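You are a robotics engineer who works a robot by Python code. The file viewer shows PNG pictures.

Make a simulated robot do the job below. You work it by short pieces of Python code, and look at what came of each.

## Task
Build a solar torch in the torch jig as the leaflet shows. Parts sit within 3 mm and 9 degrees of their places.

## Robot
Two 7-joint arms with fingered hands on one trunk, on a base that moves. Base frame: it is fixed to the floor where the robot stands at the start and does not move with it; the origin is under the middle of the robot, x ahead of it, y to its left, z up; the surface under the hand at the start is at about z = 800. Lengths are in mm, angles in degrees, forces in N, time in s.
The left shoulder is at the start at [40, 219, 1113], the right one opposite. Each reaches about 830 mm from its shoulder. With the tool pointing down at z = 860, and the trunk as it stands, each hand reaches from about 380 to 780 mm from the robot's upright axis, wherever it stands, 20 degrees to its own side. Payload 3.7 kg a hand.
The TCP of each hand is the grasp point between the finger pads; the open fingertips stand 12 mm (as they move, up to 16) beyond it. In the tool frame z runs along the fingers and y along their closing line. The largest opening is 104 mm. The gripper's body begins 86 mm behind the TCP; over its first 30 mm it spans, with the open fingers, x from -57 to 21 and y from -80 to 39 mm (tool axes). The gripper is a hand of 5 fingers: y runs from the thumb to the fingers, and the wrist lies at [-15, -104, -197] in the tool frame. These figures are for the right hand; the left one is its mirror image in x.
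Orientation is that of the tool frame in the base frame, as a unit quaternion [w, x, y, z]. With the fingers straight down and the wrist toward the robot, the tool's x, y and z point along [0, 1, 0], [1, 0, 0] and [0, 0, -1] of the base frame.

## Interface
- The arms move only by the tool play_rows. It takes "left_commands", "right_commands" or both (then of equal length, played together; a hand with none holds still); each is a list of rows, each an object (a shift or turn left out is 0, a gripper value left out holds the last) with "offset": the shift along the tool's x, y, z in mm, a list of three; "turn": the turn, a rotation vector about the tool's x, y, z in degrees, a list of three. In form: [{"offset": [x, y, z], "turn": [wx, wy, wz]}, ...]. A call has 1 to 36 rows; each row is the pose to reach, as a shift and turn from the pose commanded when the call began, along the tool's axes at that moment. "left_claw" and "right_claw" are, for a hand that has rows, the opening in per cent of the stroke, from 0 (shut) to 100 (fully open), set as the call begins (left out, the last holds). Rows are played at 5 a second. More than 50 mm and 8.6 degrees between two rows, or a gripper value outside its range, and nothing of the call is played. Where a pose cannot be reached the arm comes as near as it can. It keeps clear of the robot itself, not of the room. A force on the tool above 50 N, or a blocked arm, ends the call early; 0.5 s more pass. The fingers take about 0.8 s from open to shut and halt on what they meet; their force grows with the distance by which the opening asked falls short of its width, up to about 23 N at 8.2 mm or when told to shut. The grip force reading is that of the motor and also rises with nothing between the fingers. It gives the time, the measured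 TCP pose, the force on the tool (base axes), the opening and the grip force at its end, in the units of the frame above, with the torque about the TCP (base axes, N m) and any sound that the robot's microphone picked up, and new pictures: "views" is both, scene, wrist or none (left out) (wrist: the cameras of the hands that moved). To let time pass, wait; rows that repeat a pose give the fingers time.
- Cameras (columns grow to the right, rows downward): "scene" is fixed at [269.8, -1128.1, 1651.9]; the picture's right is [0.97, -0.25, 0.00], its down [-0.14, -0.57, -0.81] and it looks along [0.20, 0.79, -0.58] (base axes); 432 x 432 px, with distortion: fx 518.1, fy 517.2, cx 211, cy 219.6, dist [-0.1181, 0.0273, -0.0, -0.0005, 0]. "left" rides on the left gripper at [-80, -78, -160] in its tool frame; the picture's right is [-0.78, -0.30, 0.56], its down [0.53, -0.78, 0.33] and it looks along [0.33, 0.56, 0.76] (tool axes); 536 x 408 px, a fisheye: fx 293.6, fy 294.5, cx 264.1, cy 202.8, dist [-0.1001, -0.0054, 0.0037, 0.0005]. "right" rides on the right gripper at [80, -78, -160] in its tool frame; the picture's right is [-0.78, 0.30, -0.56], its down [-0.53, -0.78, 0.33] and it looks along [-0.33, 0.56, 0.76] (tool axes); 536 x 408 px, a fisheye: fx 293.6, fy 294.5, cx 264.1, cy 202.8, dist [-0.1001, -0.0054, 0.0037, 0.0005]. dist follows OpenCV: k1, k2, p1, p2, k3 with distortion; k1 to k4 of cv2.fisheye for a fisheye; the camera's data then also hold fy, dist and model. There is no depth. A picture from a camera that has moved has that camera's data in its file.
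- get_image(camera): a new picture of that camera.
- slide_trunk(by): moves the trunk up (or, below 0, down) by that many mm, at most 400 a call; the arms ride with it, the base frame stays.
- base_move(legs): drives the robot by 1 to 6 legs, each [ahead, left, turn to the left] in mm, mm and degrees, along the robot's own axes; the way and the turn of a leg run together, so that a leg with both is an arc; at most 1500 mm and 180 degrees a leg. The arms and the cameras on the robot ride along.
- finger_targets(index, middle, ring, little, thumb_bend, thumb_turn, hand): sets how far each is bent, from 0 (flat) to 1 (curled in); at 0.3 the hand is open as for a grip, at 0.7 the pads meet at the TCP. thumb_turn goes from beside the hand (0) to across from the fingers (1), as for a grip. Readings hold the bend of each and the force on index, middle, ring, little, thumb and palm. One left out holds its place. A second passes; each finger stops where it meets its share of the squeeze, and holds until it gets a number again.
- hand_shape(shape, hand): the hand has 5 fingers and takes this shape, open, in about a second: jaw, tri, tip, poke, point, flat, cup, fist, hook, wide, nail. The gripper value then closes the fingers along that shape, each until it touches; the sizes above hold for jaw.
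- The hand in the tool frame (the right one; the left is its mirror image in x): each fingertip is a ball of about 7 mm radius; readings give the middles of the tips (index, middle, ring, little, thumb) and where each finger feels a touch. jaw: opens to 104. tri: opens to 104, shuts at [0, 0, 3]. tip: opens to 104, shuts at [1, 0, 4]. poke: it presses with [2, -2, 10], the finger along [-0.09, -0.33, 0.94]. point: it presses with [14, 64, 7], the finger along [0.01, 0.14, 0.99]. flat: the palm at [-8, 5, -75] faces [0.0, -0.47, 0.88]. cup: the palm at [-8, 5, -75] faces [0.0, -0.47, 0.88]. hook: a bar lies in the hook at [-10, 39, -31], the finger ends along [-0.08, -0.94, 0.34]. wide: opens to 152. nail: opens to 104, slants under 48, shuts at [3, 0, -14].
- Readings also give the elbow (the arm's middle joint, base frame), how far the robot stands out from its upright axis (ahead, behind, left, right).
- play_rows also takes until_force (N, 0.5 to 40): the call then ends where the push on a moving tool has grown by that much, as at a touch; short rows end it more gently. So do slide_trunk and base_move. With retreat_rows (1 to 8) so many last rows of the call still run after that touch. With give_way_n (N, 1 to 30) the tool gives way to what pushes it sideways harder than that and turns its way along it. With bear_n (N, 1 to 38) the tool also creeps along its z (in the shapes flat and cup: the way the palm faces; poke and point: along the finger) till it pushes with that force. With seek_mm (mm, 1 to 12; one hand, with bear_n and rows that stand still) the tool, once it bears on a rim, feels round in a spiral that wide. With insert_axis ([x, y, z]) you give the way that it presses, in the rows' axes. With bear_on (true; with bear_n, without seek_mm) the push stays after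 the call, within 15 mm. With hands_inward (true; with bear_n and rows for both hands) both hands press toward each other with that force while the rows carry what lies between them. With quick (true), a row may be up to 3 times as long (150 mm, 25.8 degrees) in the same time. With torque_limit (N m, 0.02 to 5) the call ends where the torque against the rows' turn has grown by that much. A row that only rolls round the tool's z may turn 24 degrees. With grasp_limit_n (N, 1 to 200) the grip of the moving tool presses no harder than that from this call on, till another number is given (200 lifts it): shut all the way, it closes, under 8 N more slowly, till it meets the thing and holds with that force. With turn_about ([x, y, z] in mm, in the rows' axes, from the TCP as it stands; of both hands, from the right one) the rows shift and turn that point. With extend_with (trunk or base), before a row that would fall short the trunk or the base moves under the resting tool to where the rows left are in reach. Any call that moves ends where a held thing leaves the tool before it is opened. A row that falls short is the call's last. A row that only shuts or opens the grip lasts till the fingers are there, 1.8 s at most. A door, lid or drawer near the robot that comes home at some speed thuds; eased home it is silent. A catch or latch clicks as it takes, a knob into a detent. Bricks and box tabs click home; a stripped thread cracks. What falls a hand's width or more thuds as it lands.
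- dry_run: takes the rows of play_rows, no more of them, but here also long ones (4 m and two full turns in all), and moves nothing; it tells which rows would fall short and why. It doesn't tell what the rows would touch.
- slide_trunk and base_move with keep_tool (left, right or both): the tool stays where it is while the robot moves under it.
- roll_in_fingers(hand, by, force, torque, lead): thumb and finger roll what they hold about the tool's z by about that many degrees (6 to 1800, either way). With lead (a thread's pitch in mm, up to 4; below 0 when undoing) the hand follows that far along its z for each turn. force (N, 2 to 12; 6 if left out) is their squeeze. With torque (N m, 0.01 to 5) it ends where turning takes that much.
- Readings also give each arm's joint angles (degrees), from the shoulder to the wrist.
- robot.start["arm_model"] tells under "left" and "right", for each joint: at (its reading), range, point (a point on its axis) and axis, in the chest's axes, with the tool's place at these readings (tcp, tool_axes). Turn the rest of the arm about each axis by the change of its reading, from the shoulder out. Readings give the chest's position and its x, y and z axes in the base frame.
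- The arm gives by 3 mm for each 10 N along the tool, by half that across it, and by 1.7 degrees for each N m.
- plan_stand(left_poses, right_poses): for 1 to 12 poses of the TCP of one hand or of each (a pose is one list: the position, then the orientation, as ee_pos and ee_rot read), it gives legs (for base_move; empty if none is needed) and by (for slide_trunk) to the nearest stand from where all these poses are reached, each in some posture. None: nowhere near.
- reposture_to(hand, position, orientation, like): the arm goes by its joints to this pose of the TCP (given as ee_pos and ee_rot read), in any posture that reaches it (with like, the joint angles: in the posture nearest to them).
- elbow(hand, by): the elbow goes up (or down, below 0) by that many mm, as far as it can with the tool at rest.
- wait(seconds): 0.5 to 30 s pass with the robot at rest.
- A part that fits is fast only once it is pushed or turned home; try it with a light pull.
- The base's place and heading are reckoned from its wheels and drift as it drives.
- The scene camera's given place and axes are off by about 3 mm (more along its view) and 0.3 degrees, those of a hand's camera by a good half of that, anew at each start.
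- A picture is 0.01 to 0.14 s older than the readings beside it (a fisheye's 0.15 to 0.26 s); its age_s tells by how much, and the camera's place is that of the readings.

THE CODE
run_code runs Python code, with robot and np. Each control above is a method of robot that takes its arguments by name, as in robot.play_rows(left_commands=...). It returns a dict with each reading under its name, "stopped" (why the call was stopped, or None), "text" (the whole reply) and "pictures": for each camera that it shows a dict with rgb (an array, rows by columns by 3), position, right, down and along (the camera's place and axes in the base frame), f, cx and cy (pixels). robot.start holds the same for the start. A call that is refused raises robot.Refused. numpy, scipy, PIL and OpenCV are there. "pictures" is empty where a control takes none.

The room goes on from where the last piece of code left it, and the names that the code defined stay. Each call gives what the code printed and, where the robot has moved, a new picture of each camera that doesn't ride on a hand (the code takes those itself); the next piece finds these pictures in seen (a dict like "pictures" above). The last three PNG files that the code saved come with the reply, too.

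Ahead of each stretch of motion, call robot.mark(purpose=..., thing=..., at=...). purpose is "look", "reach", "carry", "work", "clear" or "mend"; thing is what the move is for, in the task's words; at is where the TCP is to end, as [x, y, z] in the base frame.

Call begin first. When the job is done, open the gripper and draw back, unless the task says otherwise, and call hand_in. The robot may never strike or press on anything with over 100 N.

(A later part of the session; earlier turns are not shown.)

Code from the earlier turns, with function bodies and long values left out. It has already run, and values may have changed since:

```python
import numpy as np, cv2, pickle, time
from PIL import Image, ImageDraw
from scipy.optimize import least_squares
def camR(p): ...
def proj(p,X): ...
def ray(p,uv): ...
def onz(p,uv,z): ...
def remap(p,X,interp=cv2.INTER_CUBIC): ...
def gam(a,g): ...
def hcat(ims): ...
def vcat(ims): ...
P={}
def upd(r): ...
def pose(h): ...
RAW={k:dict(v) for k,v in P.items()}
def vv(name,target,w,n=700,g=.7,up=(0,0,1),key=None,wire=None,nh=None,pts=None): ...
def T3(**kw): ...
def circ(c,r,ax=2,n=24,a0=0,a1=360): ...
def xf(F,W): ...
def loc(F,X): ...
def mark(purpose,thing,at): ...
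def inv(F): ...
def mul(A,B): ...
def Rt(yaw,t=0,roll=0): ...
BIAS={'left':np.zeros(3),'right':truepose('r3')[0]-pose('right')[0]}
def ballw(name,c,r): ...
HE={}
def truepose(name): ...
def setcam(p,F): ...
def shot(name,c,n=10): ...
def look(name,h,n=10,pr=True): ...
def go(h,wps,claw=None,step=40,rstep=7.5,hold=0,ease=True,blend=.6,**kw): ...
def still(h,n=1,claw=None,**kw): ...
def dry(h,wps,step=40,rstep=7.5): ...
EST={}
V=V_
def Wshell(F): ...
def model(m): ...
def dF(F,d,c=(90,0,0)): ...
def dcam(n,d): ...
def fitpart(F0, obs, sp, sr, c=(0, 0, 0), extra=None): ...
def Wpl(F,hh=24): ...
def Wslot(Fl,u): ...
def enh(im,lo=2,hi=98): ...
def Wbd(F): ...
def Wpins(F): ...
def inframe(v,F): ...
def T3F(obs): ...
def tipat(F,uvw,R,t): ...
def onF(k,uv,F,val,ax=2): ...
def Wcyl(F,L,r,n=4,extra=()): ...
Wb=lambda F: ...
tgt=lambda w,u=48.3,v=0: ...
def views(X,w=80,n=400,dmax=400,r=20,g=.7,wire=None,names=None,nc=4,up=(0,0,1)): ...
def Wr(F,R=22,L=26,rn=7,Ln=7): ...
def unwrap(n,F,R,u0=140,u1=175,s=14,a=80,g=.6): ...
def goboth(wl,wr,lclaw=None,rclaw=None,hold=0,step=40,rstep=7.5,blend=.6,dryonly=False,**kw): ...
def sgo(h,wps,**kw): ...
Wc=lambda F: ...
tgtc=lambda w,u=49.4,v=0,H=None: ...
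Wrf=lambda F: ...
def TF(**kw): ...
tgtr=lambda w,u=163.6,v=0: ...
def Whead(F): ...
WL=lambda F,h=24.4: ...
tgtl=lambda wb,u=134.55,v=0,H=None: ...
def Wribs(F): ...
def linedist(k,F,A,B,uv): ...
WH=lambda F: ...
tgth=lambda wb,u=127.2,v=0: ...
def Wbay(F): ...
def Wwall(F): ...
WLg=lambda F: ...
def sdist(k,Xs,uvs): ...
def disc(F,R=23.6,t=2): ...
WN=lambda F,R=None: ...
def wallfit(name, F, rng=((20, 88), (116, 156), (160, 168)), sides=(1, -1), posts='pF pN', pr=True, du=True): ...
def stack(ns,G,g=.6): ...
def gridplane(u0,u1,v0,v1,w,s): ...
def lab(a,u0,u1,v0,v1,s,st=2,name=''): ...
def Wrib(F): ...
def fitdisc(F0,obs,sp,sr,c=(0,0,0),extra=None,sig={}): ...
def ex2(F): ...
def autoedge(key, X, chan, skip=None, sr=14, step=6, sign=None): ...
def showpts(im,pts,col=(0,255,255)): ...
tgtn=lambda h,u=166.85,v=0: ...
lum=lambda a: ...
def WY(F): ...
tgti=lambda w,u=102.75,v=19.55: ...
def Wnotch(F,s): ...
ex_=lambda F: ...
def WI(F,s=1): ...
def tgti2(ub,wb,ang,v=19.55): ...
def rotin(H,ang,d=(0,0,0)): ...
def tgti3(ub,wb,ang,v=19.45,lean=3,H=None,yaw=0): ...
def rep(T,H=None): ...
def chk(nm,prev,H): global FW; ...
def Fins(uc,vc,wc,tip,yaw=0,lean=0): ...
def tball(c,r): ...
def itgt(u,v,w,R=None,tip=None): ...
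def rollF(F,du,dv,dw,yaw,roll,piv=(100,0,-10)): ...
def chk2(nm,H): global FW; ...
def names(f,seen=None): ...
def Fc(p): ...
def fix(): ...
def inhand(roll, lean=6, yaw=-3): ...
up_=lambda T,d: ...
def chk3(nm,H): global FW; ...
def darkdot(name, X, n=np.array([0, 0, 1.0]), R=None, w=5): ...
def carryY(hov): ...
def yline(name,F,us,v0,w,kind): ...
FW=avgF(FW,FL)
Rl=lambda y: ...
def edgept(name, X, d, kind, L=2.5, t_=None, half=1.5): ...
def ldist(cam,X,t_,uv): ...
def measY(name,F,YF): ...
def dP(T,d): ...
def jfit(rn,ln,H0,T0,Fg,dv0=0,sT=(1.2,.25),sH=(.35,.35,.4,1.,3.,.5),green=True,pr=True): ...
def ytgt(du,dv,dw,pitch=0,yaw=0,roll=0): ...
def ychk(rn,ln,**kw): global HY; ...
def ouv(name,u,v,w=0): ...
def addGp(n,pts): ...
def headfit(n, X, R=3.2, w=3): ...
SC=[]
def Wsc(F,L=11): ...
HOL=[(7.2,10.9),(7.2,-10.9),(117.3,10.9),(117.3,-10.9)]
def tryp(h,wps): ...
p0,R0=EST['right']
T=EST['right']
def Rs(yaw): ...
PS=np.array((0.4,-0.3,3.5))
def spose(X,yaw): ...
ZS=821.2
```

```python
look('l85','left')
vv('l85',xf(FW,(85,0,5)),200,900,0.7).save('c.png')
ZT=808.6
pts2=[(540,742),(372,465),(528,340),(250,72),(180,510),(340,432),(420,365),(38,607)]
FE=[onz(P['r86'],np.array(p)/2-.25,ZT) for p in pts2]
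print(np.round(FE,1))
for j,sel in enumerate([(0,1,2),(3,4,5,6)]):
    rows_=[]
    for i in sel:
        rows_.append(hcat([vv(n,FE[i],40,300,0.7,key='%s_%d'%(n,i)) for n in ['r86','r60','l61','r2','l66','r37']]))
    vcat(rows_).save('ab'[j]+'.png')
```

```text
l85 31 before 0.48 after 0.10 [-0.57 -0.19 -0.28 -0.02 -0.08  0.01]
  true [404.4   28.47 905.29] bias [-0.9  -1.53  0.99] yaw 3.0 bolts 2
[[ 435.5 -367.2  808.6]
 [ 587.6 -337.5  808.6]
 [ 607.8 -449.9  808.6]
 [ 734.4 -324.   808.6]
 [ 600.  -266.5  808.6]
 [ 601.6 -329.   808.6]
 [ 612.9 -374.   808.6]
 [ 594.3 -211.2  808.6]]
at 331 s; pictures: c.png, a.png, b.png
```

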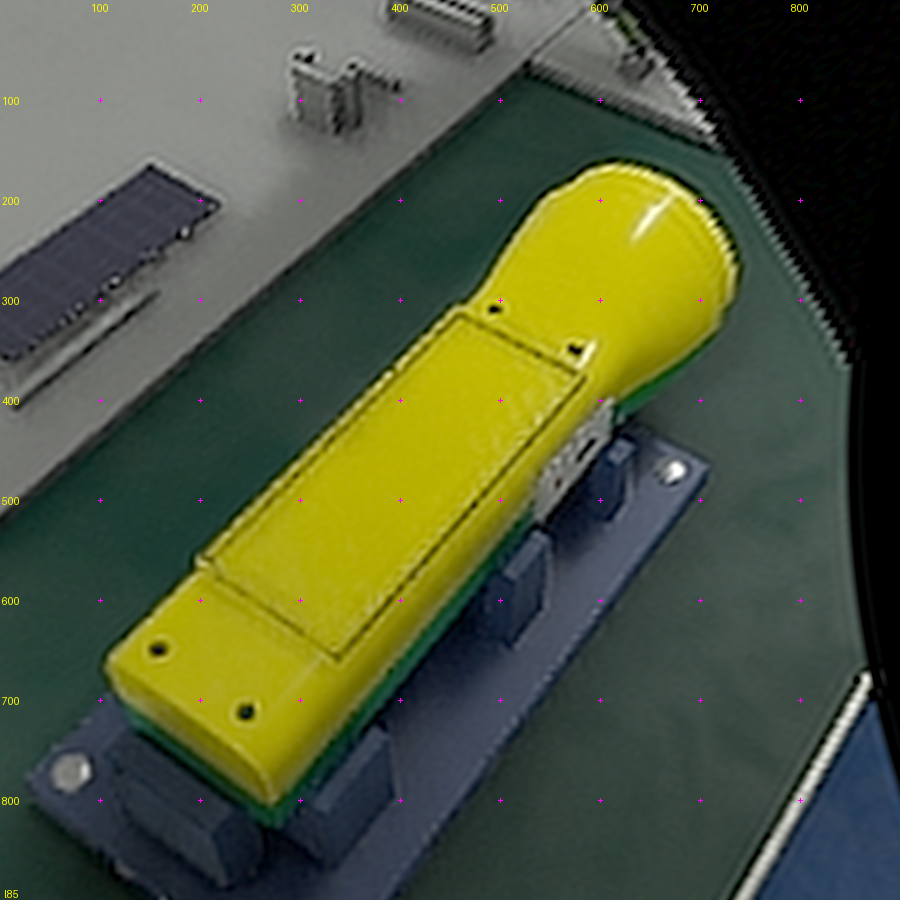

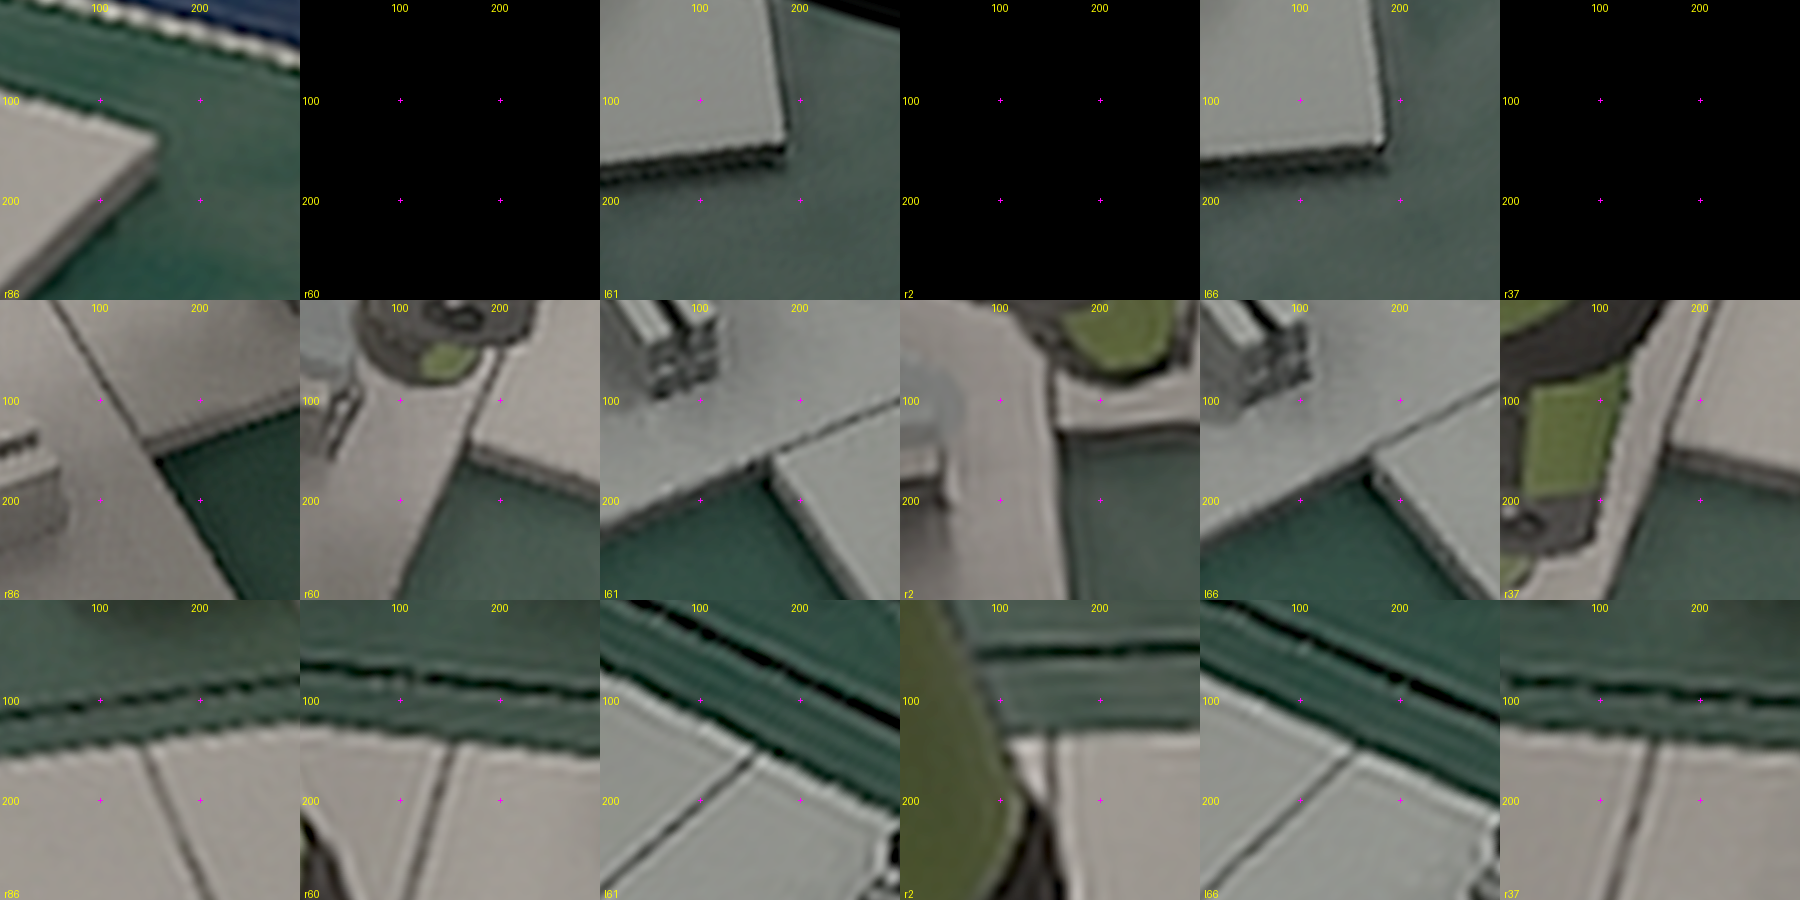

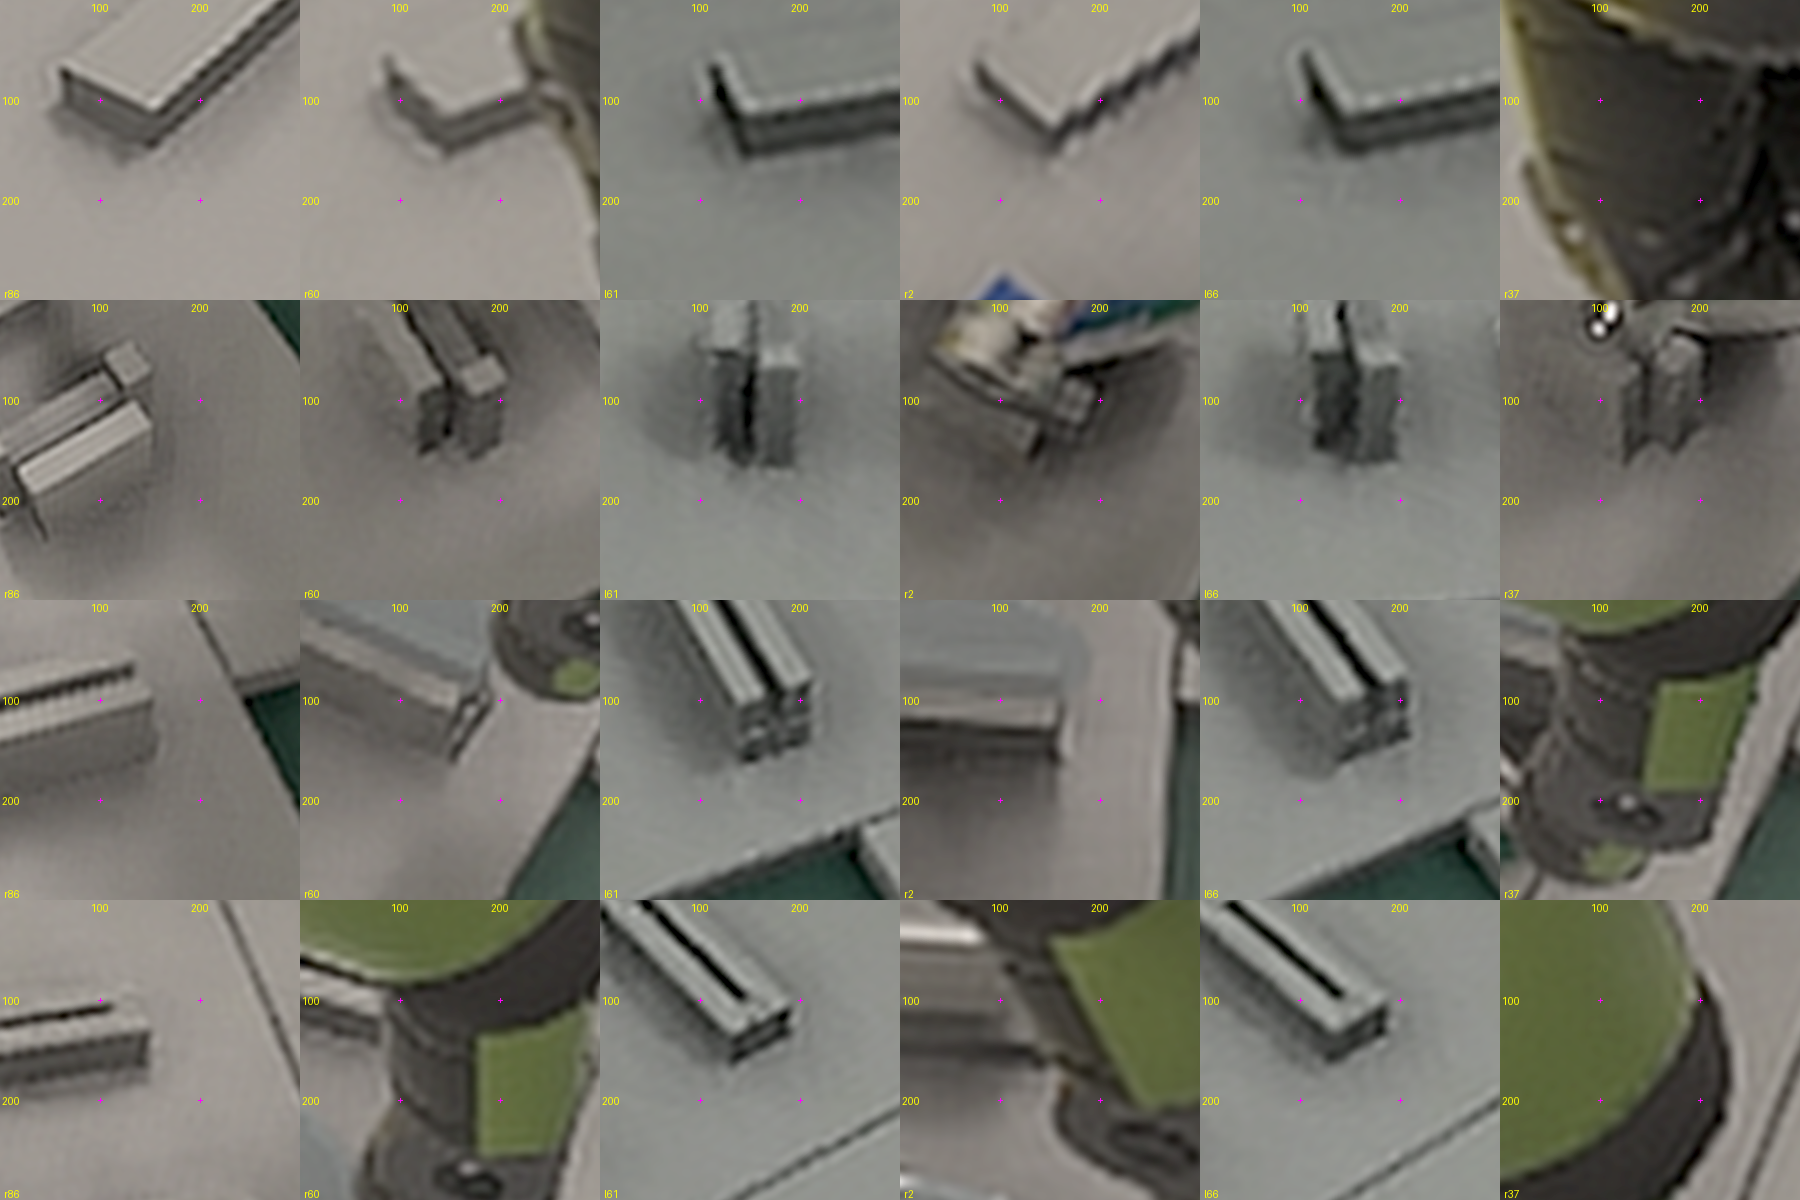

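```python
OBS={0:dict(l61=(189,143),l66=(186,145)),1:dict(r60=(172,140),l61=(170,152),r2=(156,128),l66=(172,152),r37=(166,143)),
2:dict(r60=(153,143),l61=(159,153),r2=(152,134),l66=(158,146),r37=(156,138)),3:dict(r60=(146,116),l61=(144,116),r2=(157,127),l66=(146,115)),
4:dict(r60=(120,92),l61=(114,51),l66=(115,52),r37=(124,70)),5:dict(r60=(157,118),l61=(143,108),r2=(158,127),l66=(140,109))}
O86={0:(159,141),1:(142,142),2:(144,147),3:(152,112),4:(153,124),5:(152,101)}
FX={}
for i,o in OBS.items():
    if i==0: continue
    X,e=T3(**{'%s_%d'%(n,i):uv for n,uv in o.items()}); FX[i]=X; print(i,X,e)
zt=(FX[1][2]+FX[2][2])/2
FX[0]=np.mean([onz(V['%s_0'%n],np.array(uv,float),zt) for n,uv in OBS[0].items()],0); print(FX[0])
TOB=[(FX[i],proj(P['r86'],V['r86_%d'%i]['position']+200*ray(V['r86_%d'%i],np.array(O86[i],float)))) for i in FX]
uv,sc=headfit('r86',SC[0]); TOB.append((SC[0],uv)); TOB.append((SC[0],uv))
def camfit(n,obs,T0,h='right',sT=(2.,.3),s=.5,pr=True):
    base=P[n]
    def f(x):
        cam=setcam(base,mul(dP(T0,x),HE[h])); return np.r_[np.concatenate([(proj(cam,X)-uv)/s for X,uv in obs]),x[:3]/sT[0],x[3:]/sT[1]]
    o=least_squares(f,np.zeros(6),loss='soft_l1'); T=dP(T0,o.x); P[n]=setcam(base,mul(T,HE[h]))
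    if pr: print(n,'camfit',np.round(o.x,2),'res',np.round(o.fun[:-6]*s,1),'sd',np.round(np.sqrt(np.diag(np.linalg.inv(o.jac.T@o.jac)))[:3],2))
    return T
T=camfit('r86',TOB,EST['right']); print(T[0],pose('right')[0], 'screw in tool',loc(T,SC[0]))
```

```text
1 [ 586.61 -340.47  807.84] [4.71, 3.23, 4.99, 1.08, 2.67]
2 [ 607.6  -451.63  808.6 ] [2.39, 8.56, 6.27, 2.27, 5.04]
3 [ 732.45 -323.22  815.7 ] [4.11, 2.89, 5.83, 1.04]
4 [ 600.06 -262.66  828.92] [1.52, 8.7, 5.61, 13.43]
5 [ 599.87 -327.77  819.36] [3.48, 0.58, 4.07, 4.75]
[ 430.51 -368.46  808.22]
r86 camfit [-1.04 -0.09  0.02 -0.09  0.12  0.07] res [ 0.9  0.   0.4 -0.3 -0.3 -0.1  0.5 -0.2 -0.5  0.9  0.1  0.4 -0.4 -0.1 -0.4 -0.1] sd [0.19 0.36 0.38]
[ 557.16 -362.56  839.87] [ 558.1 -360.5  838.5] screw in tool [ 6.5  -2.75 17.38]
at 331 s; pictures: none, as the robot has not moved
```

```python
EST['right']=T; BIAS['right']=T[0]-pose('right')[0]
r=sgo('right',[spose(SC[0]+[0,0,0.6],-55)],step=6)
def sfit(n,i,T0=None):
    # camera pose from patches matched to r86, with the screw head
    T0=T0 or EST['right']; shot(n,'right'); P[n]=setcam(P[n],mul(T0,HE['right']))
    T=T0
    for it in range(2):
        ob=[]
        for k,(X,uv0) in enumerate(TOB[:6]+TOBX):
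            c=np.linspace(-9,9,73); U,W=np.meshgrid(c,c); G=X+U[...,None]*np.array((1,0,0.))+W[...,None]*np.array((0,1,0.))
            uvn=proj(P[n],X)
            if np.hypot(uvn[0]-264,uvn[1]-203)>285 or not(8<uvn[0]<528 and 8<uvn[1]<400): continue
            A=remap(P['r86'],G).astype(np.float32).mean(-1)[20:53,20:53]; B=remap(P[n],G).astype(np.float32).mean(-1)
            m=cv2.matchTemplate(B,A,cv2.TM_CCOEFF_NORMED); j=np.unravel_index(m.argmax(),m.shape)
            if m.max()>.88 and 0<j[0]<40 and 0<j[1]<40:
                d=np.array(((j[1]-20)*.25,(j[0]-20)*.25,0)); ob.append((X,proj(P[n],X+d)+(uv0-proj(P['r86'],X))))
        T=camfit(n,ob,T0,sT=(1.5,.2),pr=it==1)
    EST['right']=T; BIAS['right']=T[0]-pose('right')[0]
    uv,sc=headfit(n,SC[i],w=2); Xh=onz(P[n],uv,ZS)
    st=RAW[n]['st']; tp=xf(T,np.array(st['right_fingertips'])[[0,4]]); mid=xf(T,PS); R=T[1]; yh=R[:,1]*[1,1,0]; yh/=np.linalg.norm(yh); xh=np.cross(yh,(0,0,-1.))
    print('n',len(ob),'head',np.round(Xh-SC[i],2),'score %.0f'%sc,'head-pinch (x,y,up)',np.round([(Xh-mid)@xh,(Xh-mid)@yh,(Xh-mid)[2]],2))
    return T,Xh
TOBX=[]
T,Xh=sfit('r87',0)
tp=xf(T,np.array(RAW['r87']['st']['right_fingertips'])[[0,4]])
vv('r87',SC[0],50,800,0.6,wire=Wsc((SC[0],np.eye(3)),12)+[ballw('r87',c,6.8) for c in tp]).save('a.png')
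```

```text
4 rows: every row is in reach
right fingertips at the last pose, as now bent (base frame): [[566.0, -371.0, 820.0], [562.0, -347.0, 870.0], [550.0, -351.0, 883.0], [543.0, -354.0, 893.0], [548.0, -345.0, 819.0]]
[331.9] stop=None pos=[556.9, -358.5, 823.9] F=[-0.3, 0.2, -0.6] T=[-0.01, -0.03, 0.03] gap=17.9 gf=0.1 ff=[0.0, 0.0, 0.0, 0.0, 0.0, 0.0]
    right joints allow a turn about the tool's z of: [50.0, -70.0]
r87 camfit [ 0.12  1.04  0.29 -0.03  0.01  0.09] res [ 1.1 -0.4  0.1 -0.3 -0.4 -0.1  0.2 -0.1 -0.5  1.5 -0.2  0.3] sd [0.2  0.33 0.38]
n 6 head [-0.48 -0.48  0.  ] score 78 head-pinch (x,y,up) [-1.56  1.12 -0.73]
at 332 s; pictures: scene, a.png
```

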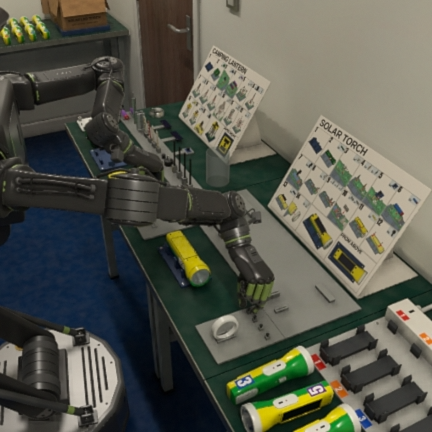

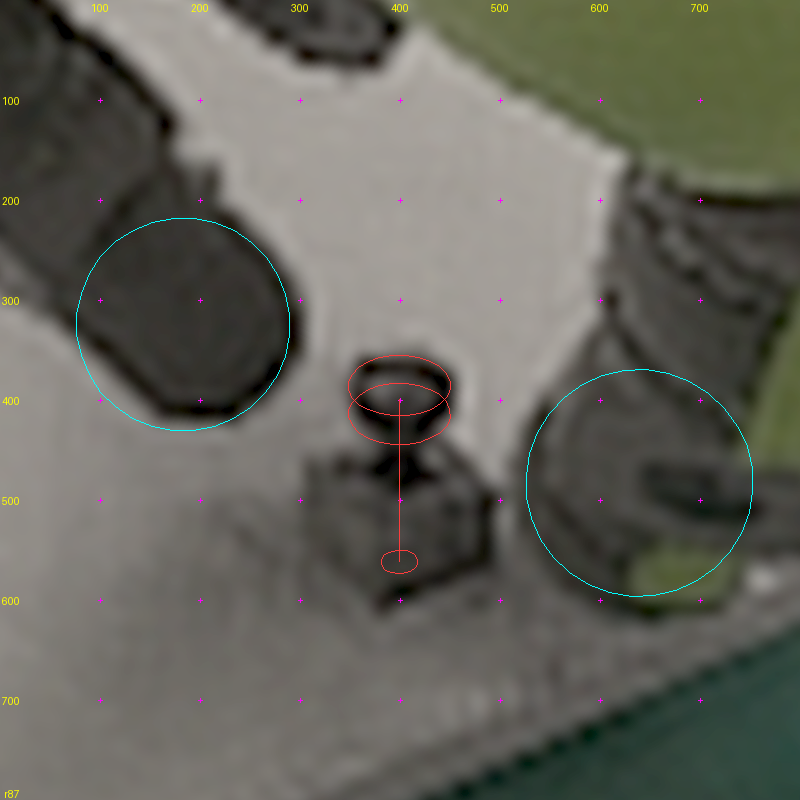

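```python
r=go('right',[spose(SC[0]+[-0.25,-0.25,0.5],-55)],step=6)
r=still('right',1,claw=0,grasp_limit_n=4)
T,Xh=sfit('r88',0)
tp=xf(T,np.array(RAW['r88']['st']['right_fingertips'])[[0,4]])
hcat([vv('r88',SC[0],40,700,0.55,wire=Wsc((SC[0],np.eye(3)),12)+[ballw('r88',c,6.8) for c in tp]),enh(vv('r88',SC[0],40,700,0.55),1,90)]).save('a.png')
```

```text
[332.6] stop=None pos=[556.5, -358.3, 823.8] F=[-0.9, -0.3, -0.6] T=[0.02, 0.0, -0.03] gap=17.9 gf=0.0 ff=[0.0, 0.0, 0.1, 0.0, 0.0, 0.0]
    right joints allow a turn about the tool's z of: [50.0, -70.0]
[333.7] stop=None pos=[556.6, -358.6, 823.7] F=[1.0, -1.1, -0.3] T=[0.0, 0.02, 0.0] gap=3.0 gf=3.0 ff=[3.4, 0.0, 0.0, 0.1, 3.0, 0.0]
    right joints allow a turn about the tool's z of: [50.0, -70.0]
   tips [0.9, 9.8, 3.5] [0.1, -9.1, 3.5] touch [[-0.7, 4.4, 4.2], None, None, None, [-1.7, -2.4, 2.8]] meanF [0.4, -0.14, 0.09]
r88 camfit [-0.38  0.26  0.22 -0.03  0.01 -0.33] res [ 1.  -0.   0.3 -0.1 -0.4 -0.1  0.3 -0.7 -1.1  1.2 -0.3  0.5] sd [0.21 0.37 0.42]
n 6 head [-0.76 -0.82  0.  ] score 25 head-pinch (x,y,up) [-0.79  0.89 -0.56]
at 334 s; pictures: scene, a.png
```

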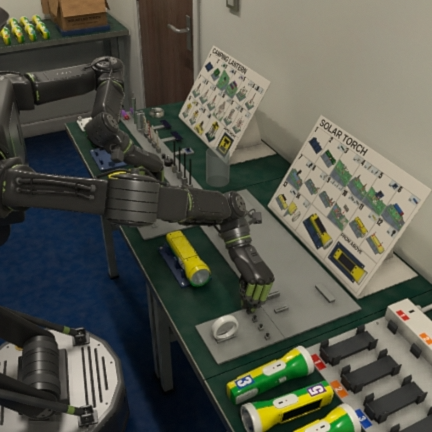

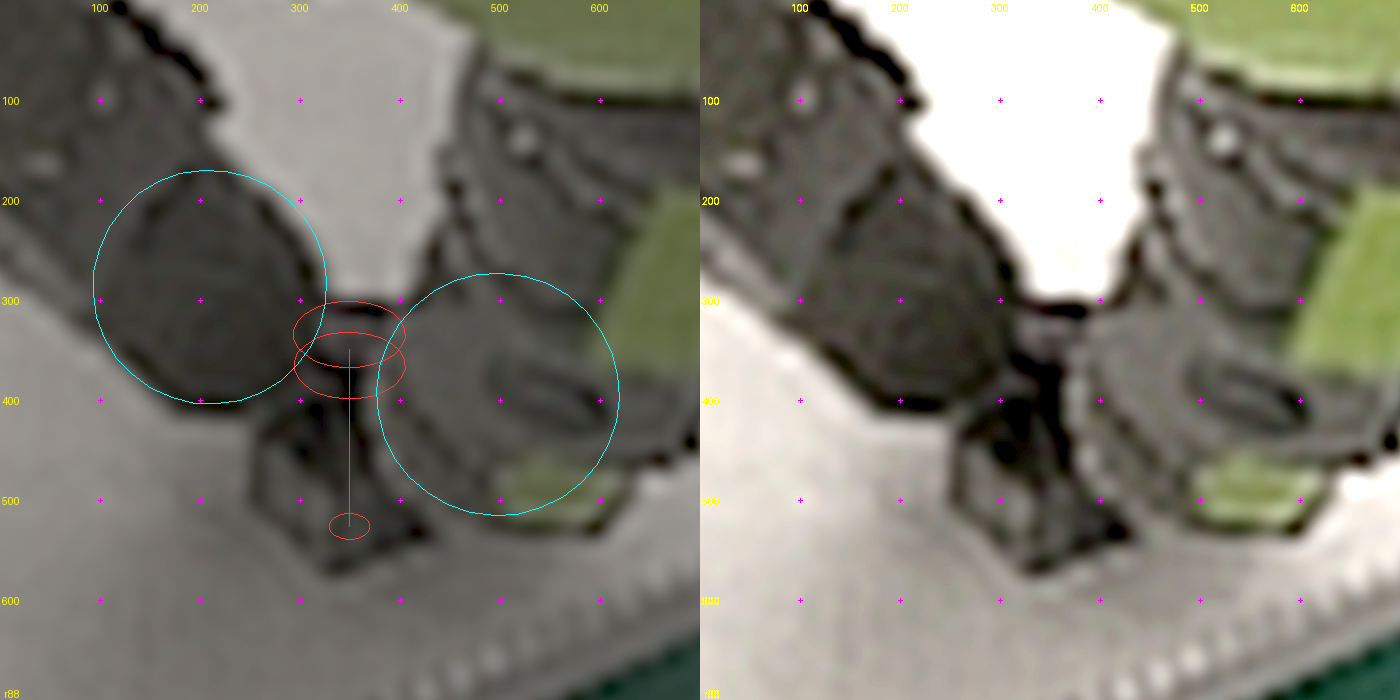

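```python
mark('carry','screw 1',spose(xf(FW,(7.2,10.9,27)),-90)[0])
T=EST['right']
r=sgo('right',[(T[0]+[0,0,8],T[1]),(T[0]+[-2,4,30],T[1])],step=8,blend=.2)
shot('r89','right'); P['r89']=setcam(P['r89'],mul(EST['right'],HE['right']))
HSC=mul(inv(T),(SC[0]+[-.3,-.3,0],np.eye(3))); print(HSC[0])
Fs_=mul(EST['right'],HSC)
hcat([vv('r89',Fs_[0]-[0,0,5],40,700,0.55,wire=Wsc(Fs_,12)),enh(vv('r89',Fs_[0]-[0,0,5],40,700,0.55),1,99)]).save('a.png')
print(r['right_fingertips'][0],r['right_fingertips'][4],r.get('right_touch'))
```

```text
6 rows: every row is in reach
right fingertips at the last pose, as now bent (base frame): [[560.0, -363.0, 849.0], [560.0, -345.0, 901.0], [548.0, -349.0, 914.0], [541.0, -352.0, 925.0], [550.0, -349.0, 849.0]]
[335.4] stop=None pos=[555.3, -355.6, 852.3] F=[0.0, -0.3, -0.2] T=[-0.01, 0.0, -0.03] gap=2.9 gf=2.8 ff=[3.0, 0.0, 0.0, 0.0, 3.0, 0.0]
    right joints allow a turn about the tool's z of: [50.0, -70.0]
[0.52 0.39 4.1 ]
[1.3, 7.7, 4.3] [0.1, -9.1, 3.5] [[-0.1, 3.3, 4.1], None, None, None, [-1.2, -3.8, 5.0]]
at 335 s; pictures: scene, a.png
```

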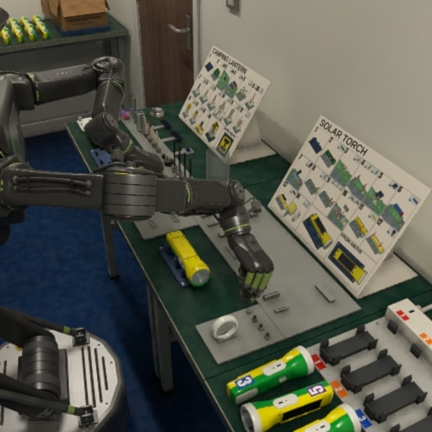

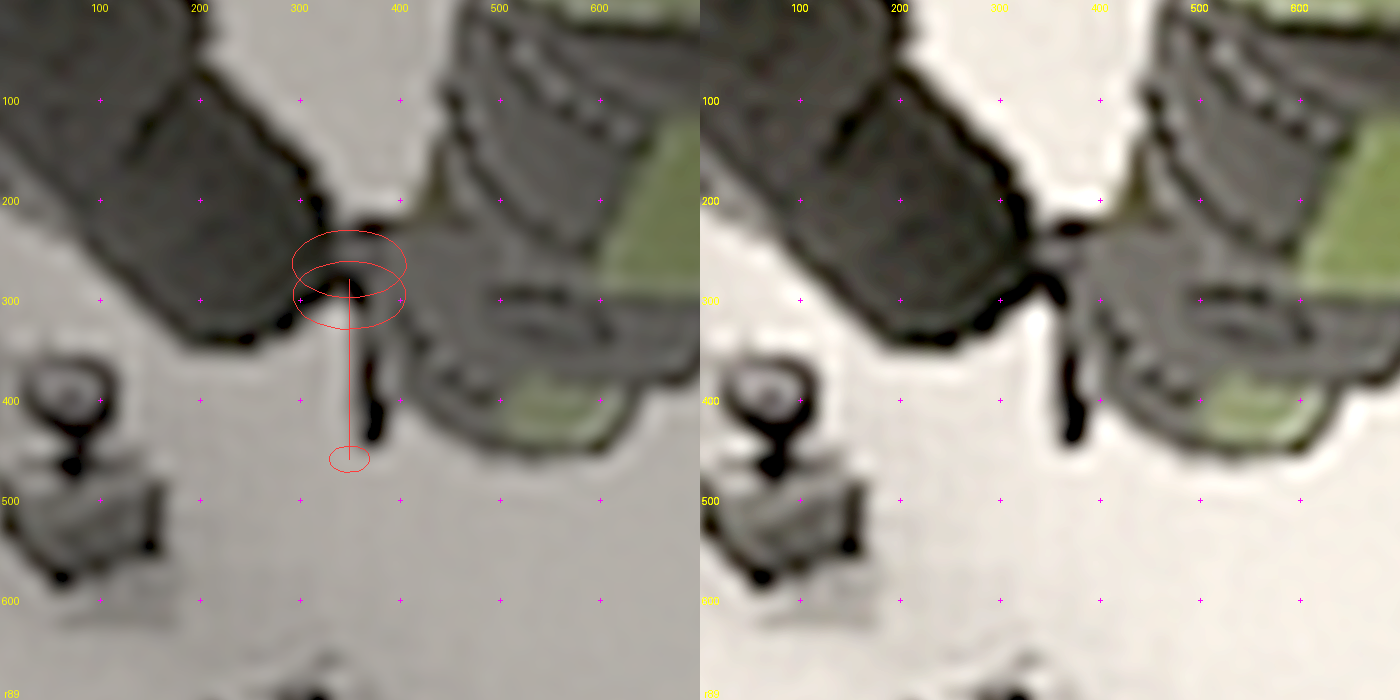

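```python
WT=16.8
def holes(n,idx=range(4),F=None):
    F=F or FW; out={}
    for i in idx:
        X,q=darkdot(n,xf(F,(HOL[i][0],HOL[i][1],WT)),R=F[1]); out[i]=X; print('  hole',i,np.round(loc(FW,X),2),'%.2f'%q)
    return out
HX=holes('l85')
# in-hand estimate: tip on its ray, in the finger mid-plane
vv('r89',Fs_[0]-[0,0,5],40,700,0.55)
T=EST['right']; o=P['r89']['position']; d=ray(V['r89'],np.array((374,437.)))
ot=loc(T,o); dt=T[1].T@d
for y_ in (-1.6,-1.0,-0.4): print(y_, np.round(ot+dt*(y_-ot[1])/dt[1],2))
print('model tip',xf(HSC,(0,0,-13.1)), 'axis',HSC[1][:,2])
TIP=ot+dt*np.dot(xf(HSC,(0,0,-12.6))+[0,-1.3,0]-ot,dt); print(TIP)
def tpose(X,yaw): R=Rs(yaw); return (np.array(X,float)-R@TIP,R)
hv_=tpose(HX[0]+[0,0,6],-90)
r=sgo('right',[(np.array((535,-270,893.)),Rs(-65)),(hv_[0]+[6,-25,16],Rs(-87)),hv_],step=30,hold=1)
shot('r90','right'); P['r90']=setcam(P['r90'],mul(EST['right'],HE['right']))
look('l86','left')
Image.fromarray(gam(P['r90']['rgb'],.8)).resize((1072,816),Image.LANCZOS).save('a.png')
hcat([vv(n,HX[0]+[0,0,4],50,800,0.6,wire=[circ(HX[0],1.6),np.array([xf(EST['right'],TIP),xf(EST['right'],TIP)+[0,0,12]])]) for n in('r90','l86')]).save('b.png')
```

```text
hole 0 [ 6.94 11.16 16.8 ] 0.05
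  hole 1 [  6.74 -10.73  16.8 ] 0.07
  hole 2 [117.1   10.18  16.8 ] 0.02
  hole 3 [116.97 -11.78  16.8 ] 0.02
-1.6 [ 4.25 -1.6  14.5 ]
-1.0 [ 3.65 -1.   15.88]
-0.4 [ 3.05 -0.4  17.26]
model tip [ 5.41 -0.29 16.23] axis [-0.37  0.05 -0.93]
[ 3.98 -1.33 15.12]
11 rows: every row is in reach
right fingertips at the last pose, as now bent (base frame): [[454.0, -106.0, 876.0], [466.0, -91.0, 933.0], [454.0, -89.0, 946.0], [446.0, -87.0, 954.0], [453.0, -89.0, 877.0]]
[338.5] stop=None pos=[455.5, -98.0, 880.2] F=[0.3, -0.1, -0.4] T=[0.0, -0.01, 0.02] gap=3.3 gf=3.0 ff=[3.0, 0.0, 0.1, 0.0, 2.9, 0.0]
    right joints allow a turn about the tool's z of: [30.0, -140.0]
l86 12 before 0.90 after 0.43 [ 0.52 -0.09  0.04  0.03 -0.   -0.12]
  true [404.51  29.42 905.34] bias [-0.79  0.12  0.24] yaw 3.0 bolts 3
at 339 s; pictures: scene, a.png, b.png
```

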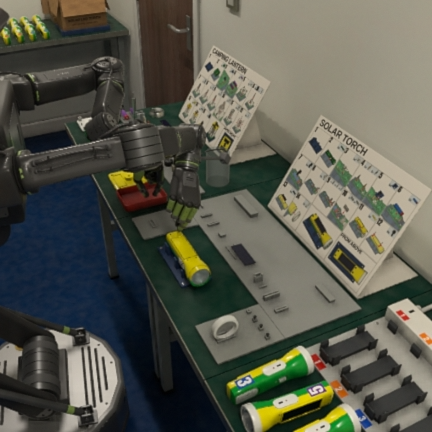

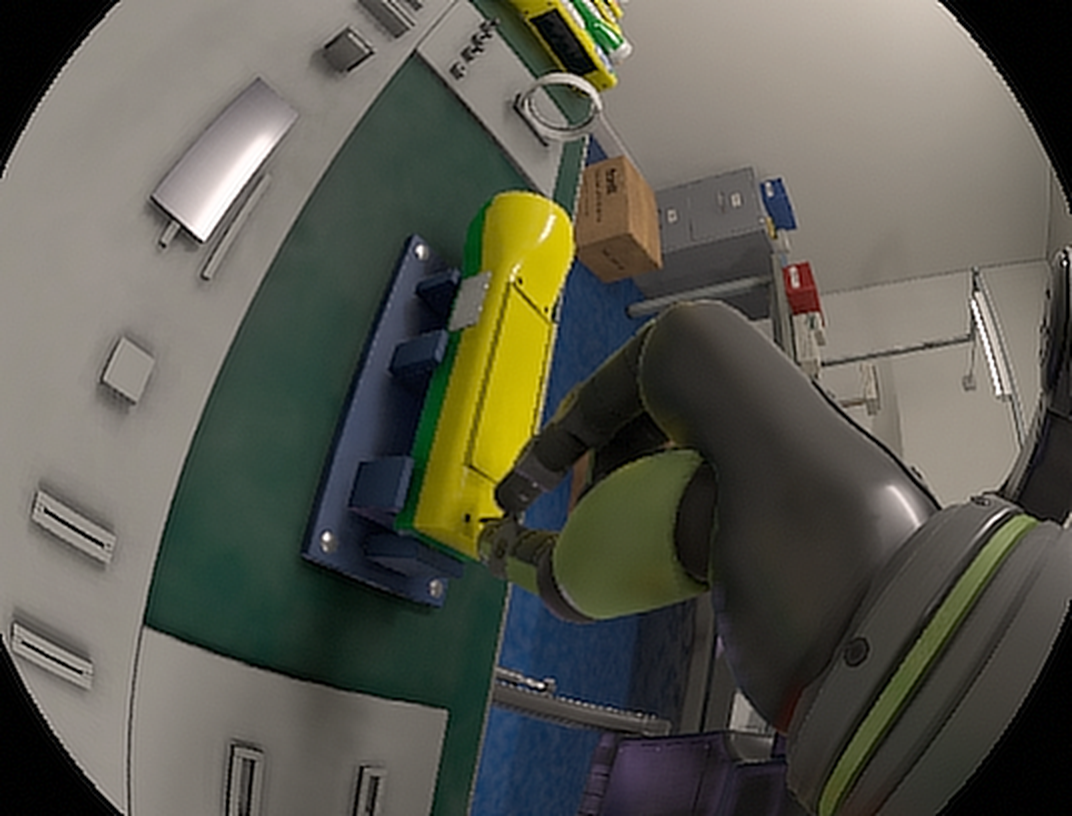

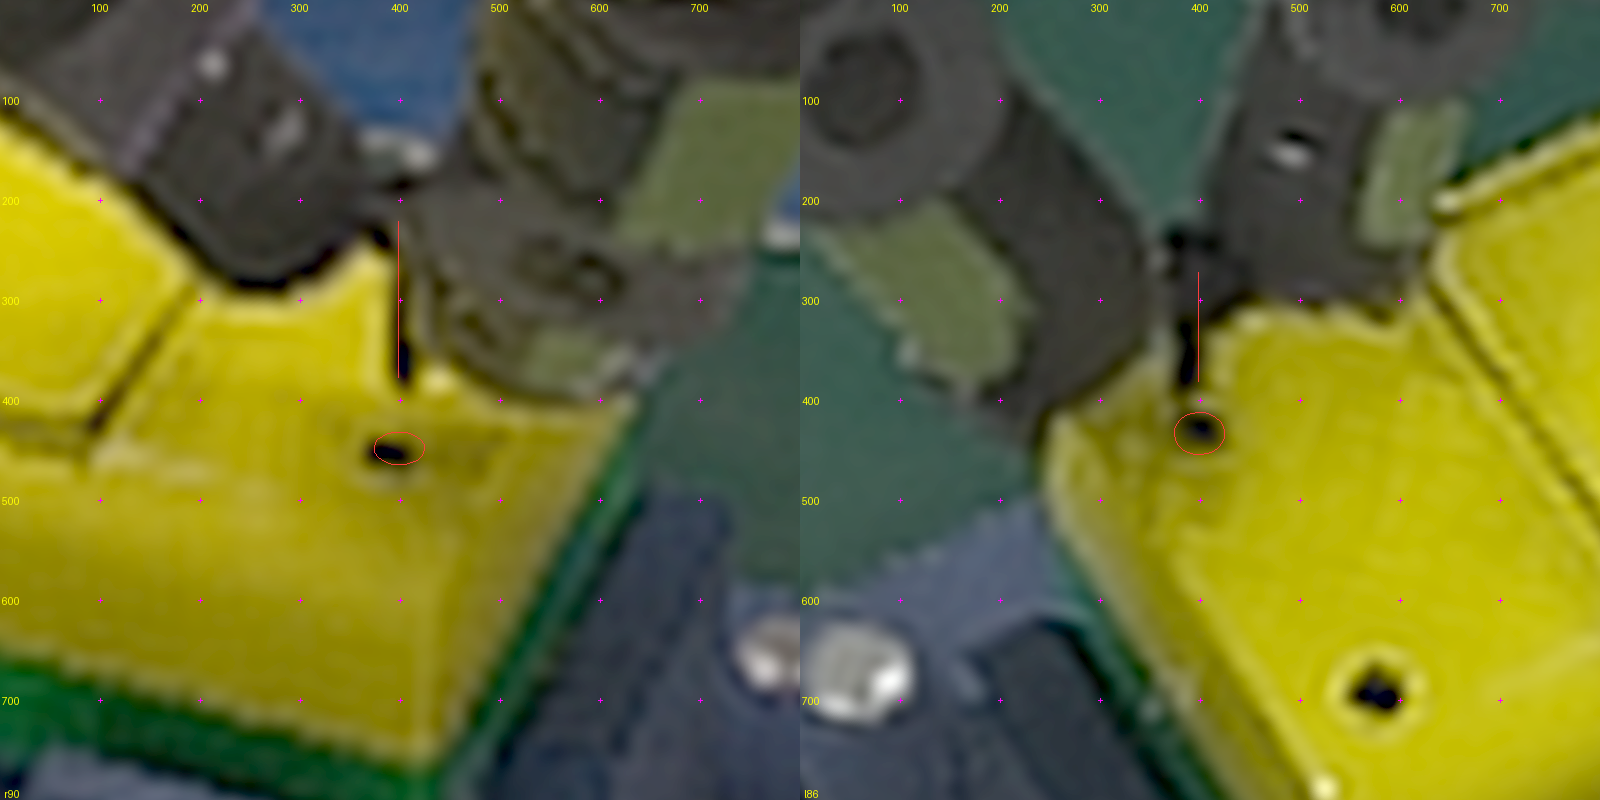

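```python
def off2(X,**kw):
    # kw: view=(tip px, hole px); returns tip minus hole in base axes
    A=[];b=[]
    for k,(pt_,ph) in kw.items():
        J=np.array([(proj(V[k],X+e*.5)-proj(V[k],X-e*.5)) for e in np.eye(3)]).T; A.append(J); b.append(np.array(pt_,float)-ph)
    A=np.vstack(A); b=np.concatenate(b); x=np.linalg.lstsq(A,b,rcond=None)[0]
    print('tip-hole base',np.round(x,2),'uvw',np.round(FW[1].T@x,2),'res px',np.round(A@x-b,1),'sd',np.round(np.sqrt(np.diag(np.linalg.inv(A.T@A)))*3,2)); return x
dx=off2(HX[0],r90=((402,381),(388,453)),l86=((387,383),(401,429)))
hcat([enh(vv(n,HX[0]+[0,0,4],20,700,0.8,key='z'+n),1,99) for n in('r90','l86')]).save('a.png')
look('r90','right')
vv('r90',xf(FW,(85,20,0)),190,1200,0.7).save('b.png')
```

```text
tip-hole base [-0.16  0.97  6.28] uvw [-0.98  0.03  6.28] res px [ 0.4  0.2  0.3 -0.3] sd [0.17 0.15 0.22]
r90 9 before 1.98 after 0.60 [-1.71 -0.01 -0.09 -0.04 -0.01 -0.03]
  true [453.25 -97.86 881.54] bias [-2.25  0.14  1.34] yaw -89.8 bolts 3
at 339 s; pictures: a.png, b.png
```

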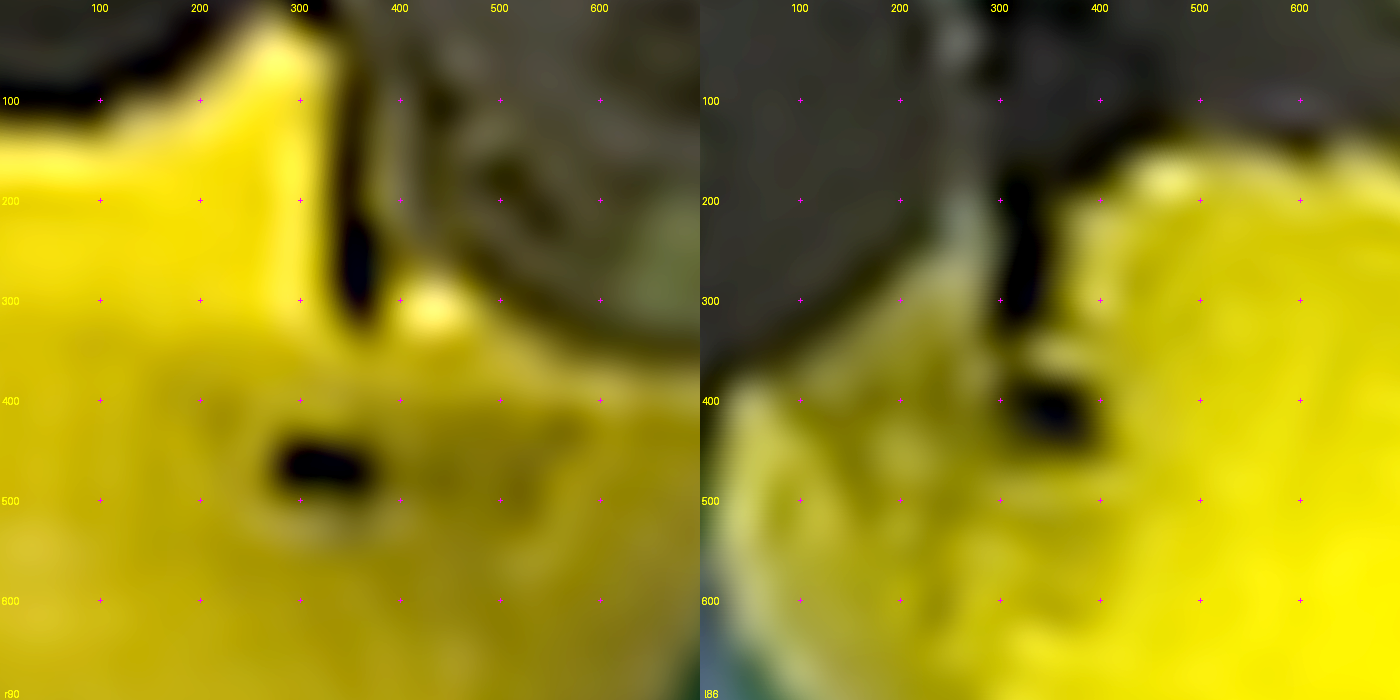

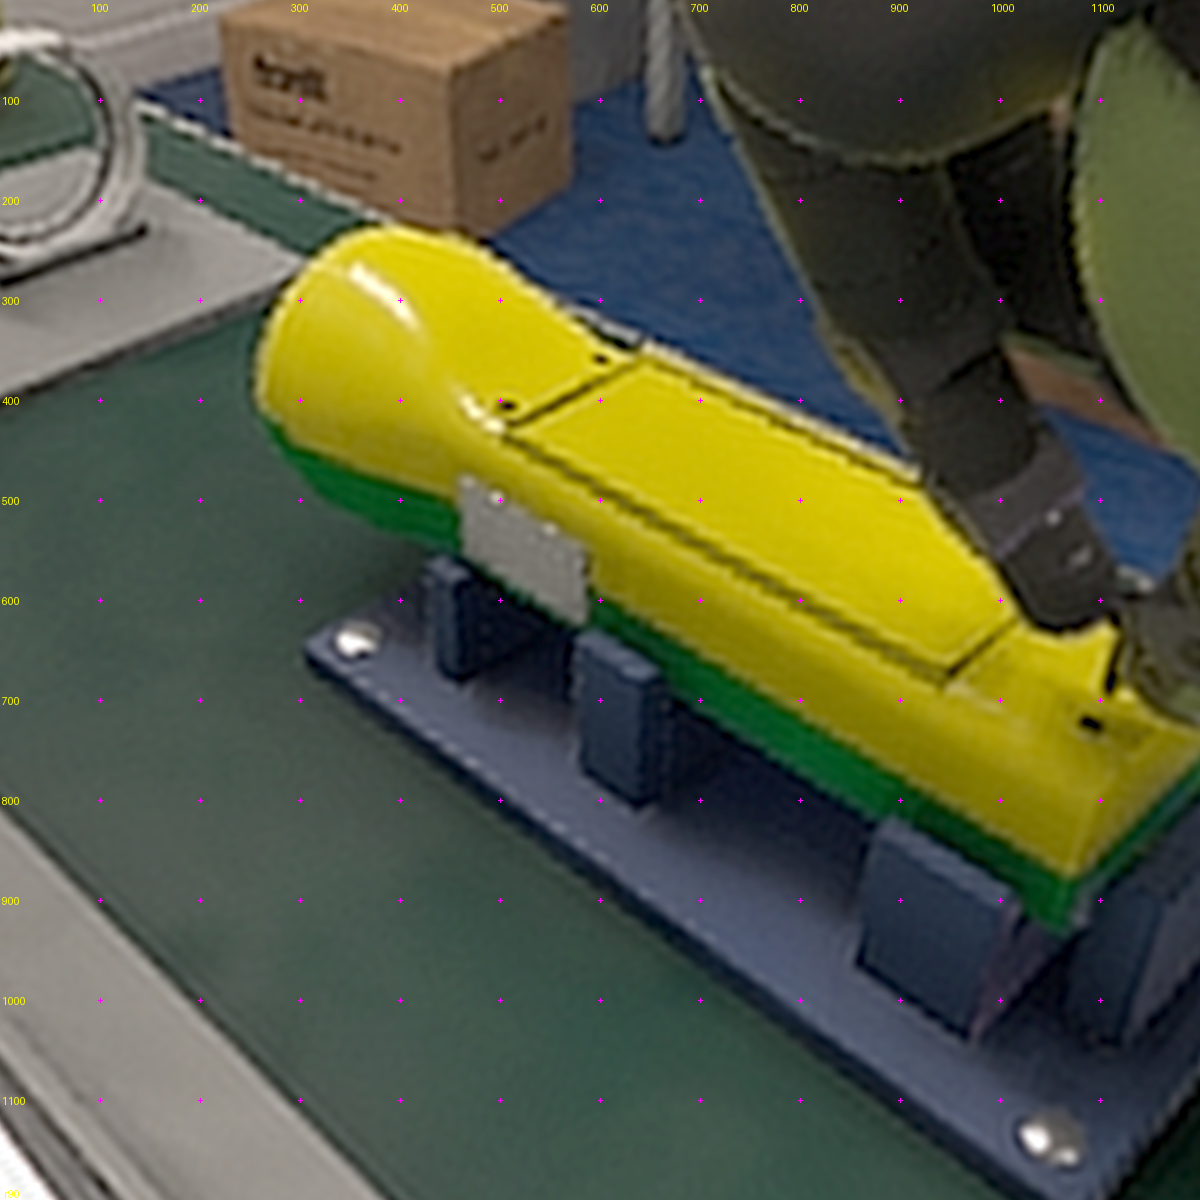

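```python
def mv(d,**kw):
    T=EST['right']; return go('right',[(T[0]+np.array(d,float),T[1])],**kw)
def both(rn,ln,X):
    shot(rn,'right'); P[rn]=setcam(P[rn],mul(EST['right'],HE['right']))
    shot(ln,'left'); P[ln]=setcam(P[ln],mul(LT,HE['left']))
    hcat([enh(vv(n,X+[0,0,3],24,720,0.8),1,99) for n in(rn,ln)]).save('a.png')
LT=mul((P['l85']['position'],camR(P['l85'])) if False else truepose('l85'),(np.zeros(3),np.eye(3)))
print(LT[0])
r=mv(-dx+[0,0,3.6],step=3,hold=1)
both('r91','l87',HX[0])
```

```text
[404.4   28.47 905.29]
[339.0] stop=None pos=[454.4, -99.0, 877.4] F=[0.6, -0.3, -0.1] T=[0.01, 0.0, 0.02] gap=3.3 gf=3.4 ff=[3.0, 0.0, 0.1, 0.0, 3.0, 0.1]
    right joints allow a turn about the tool's z of: [30.0, -140.0]
at 339 s; pictures: scene, a.png
```

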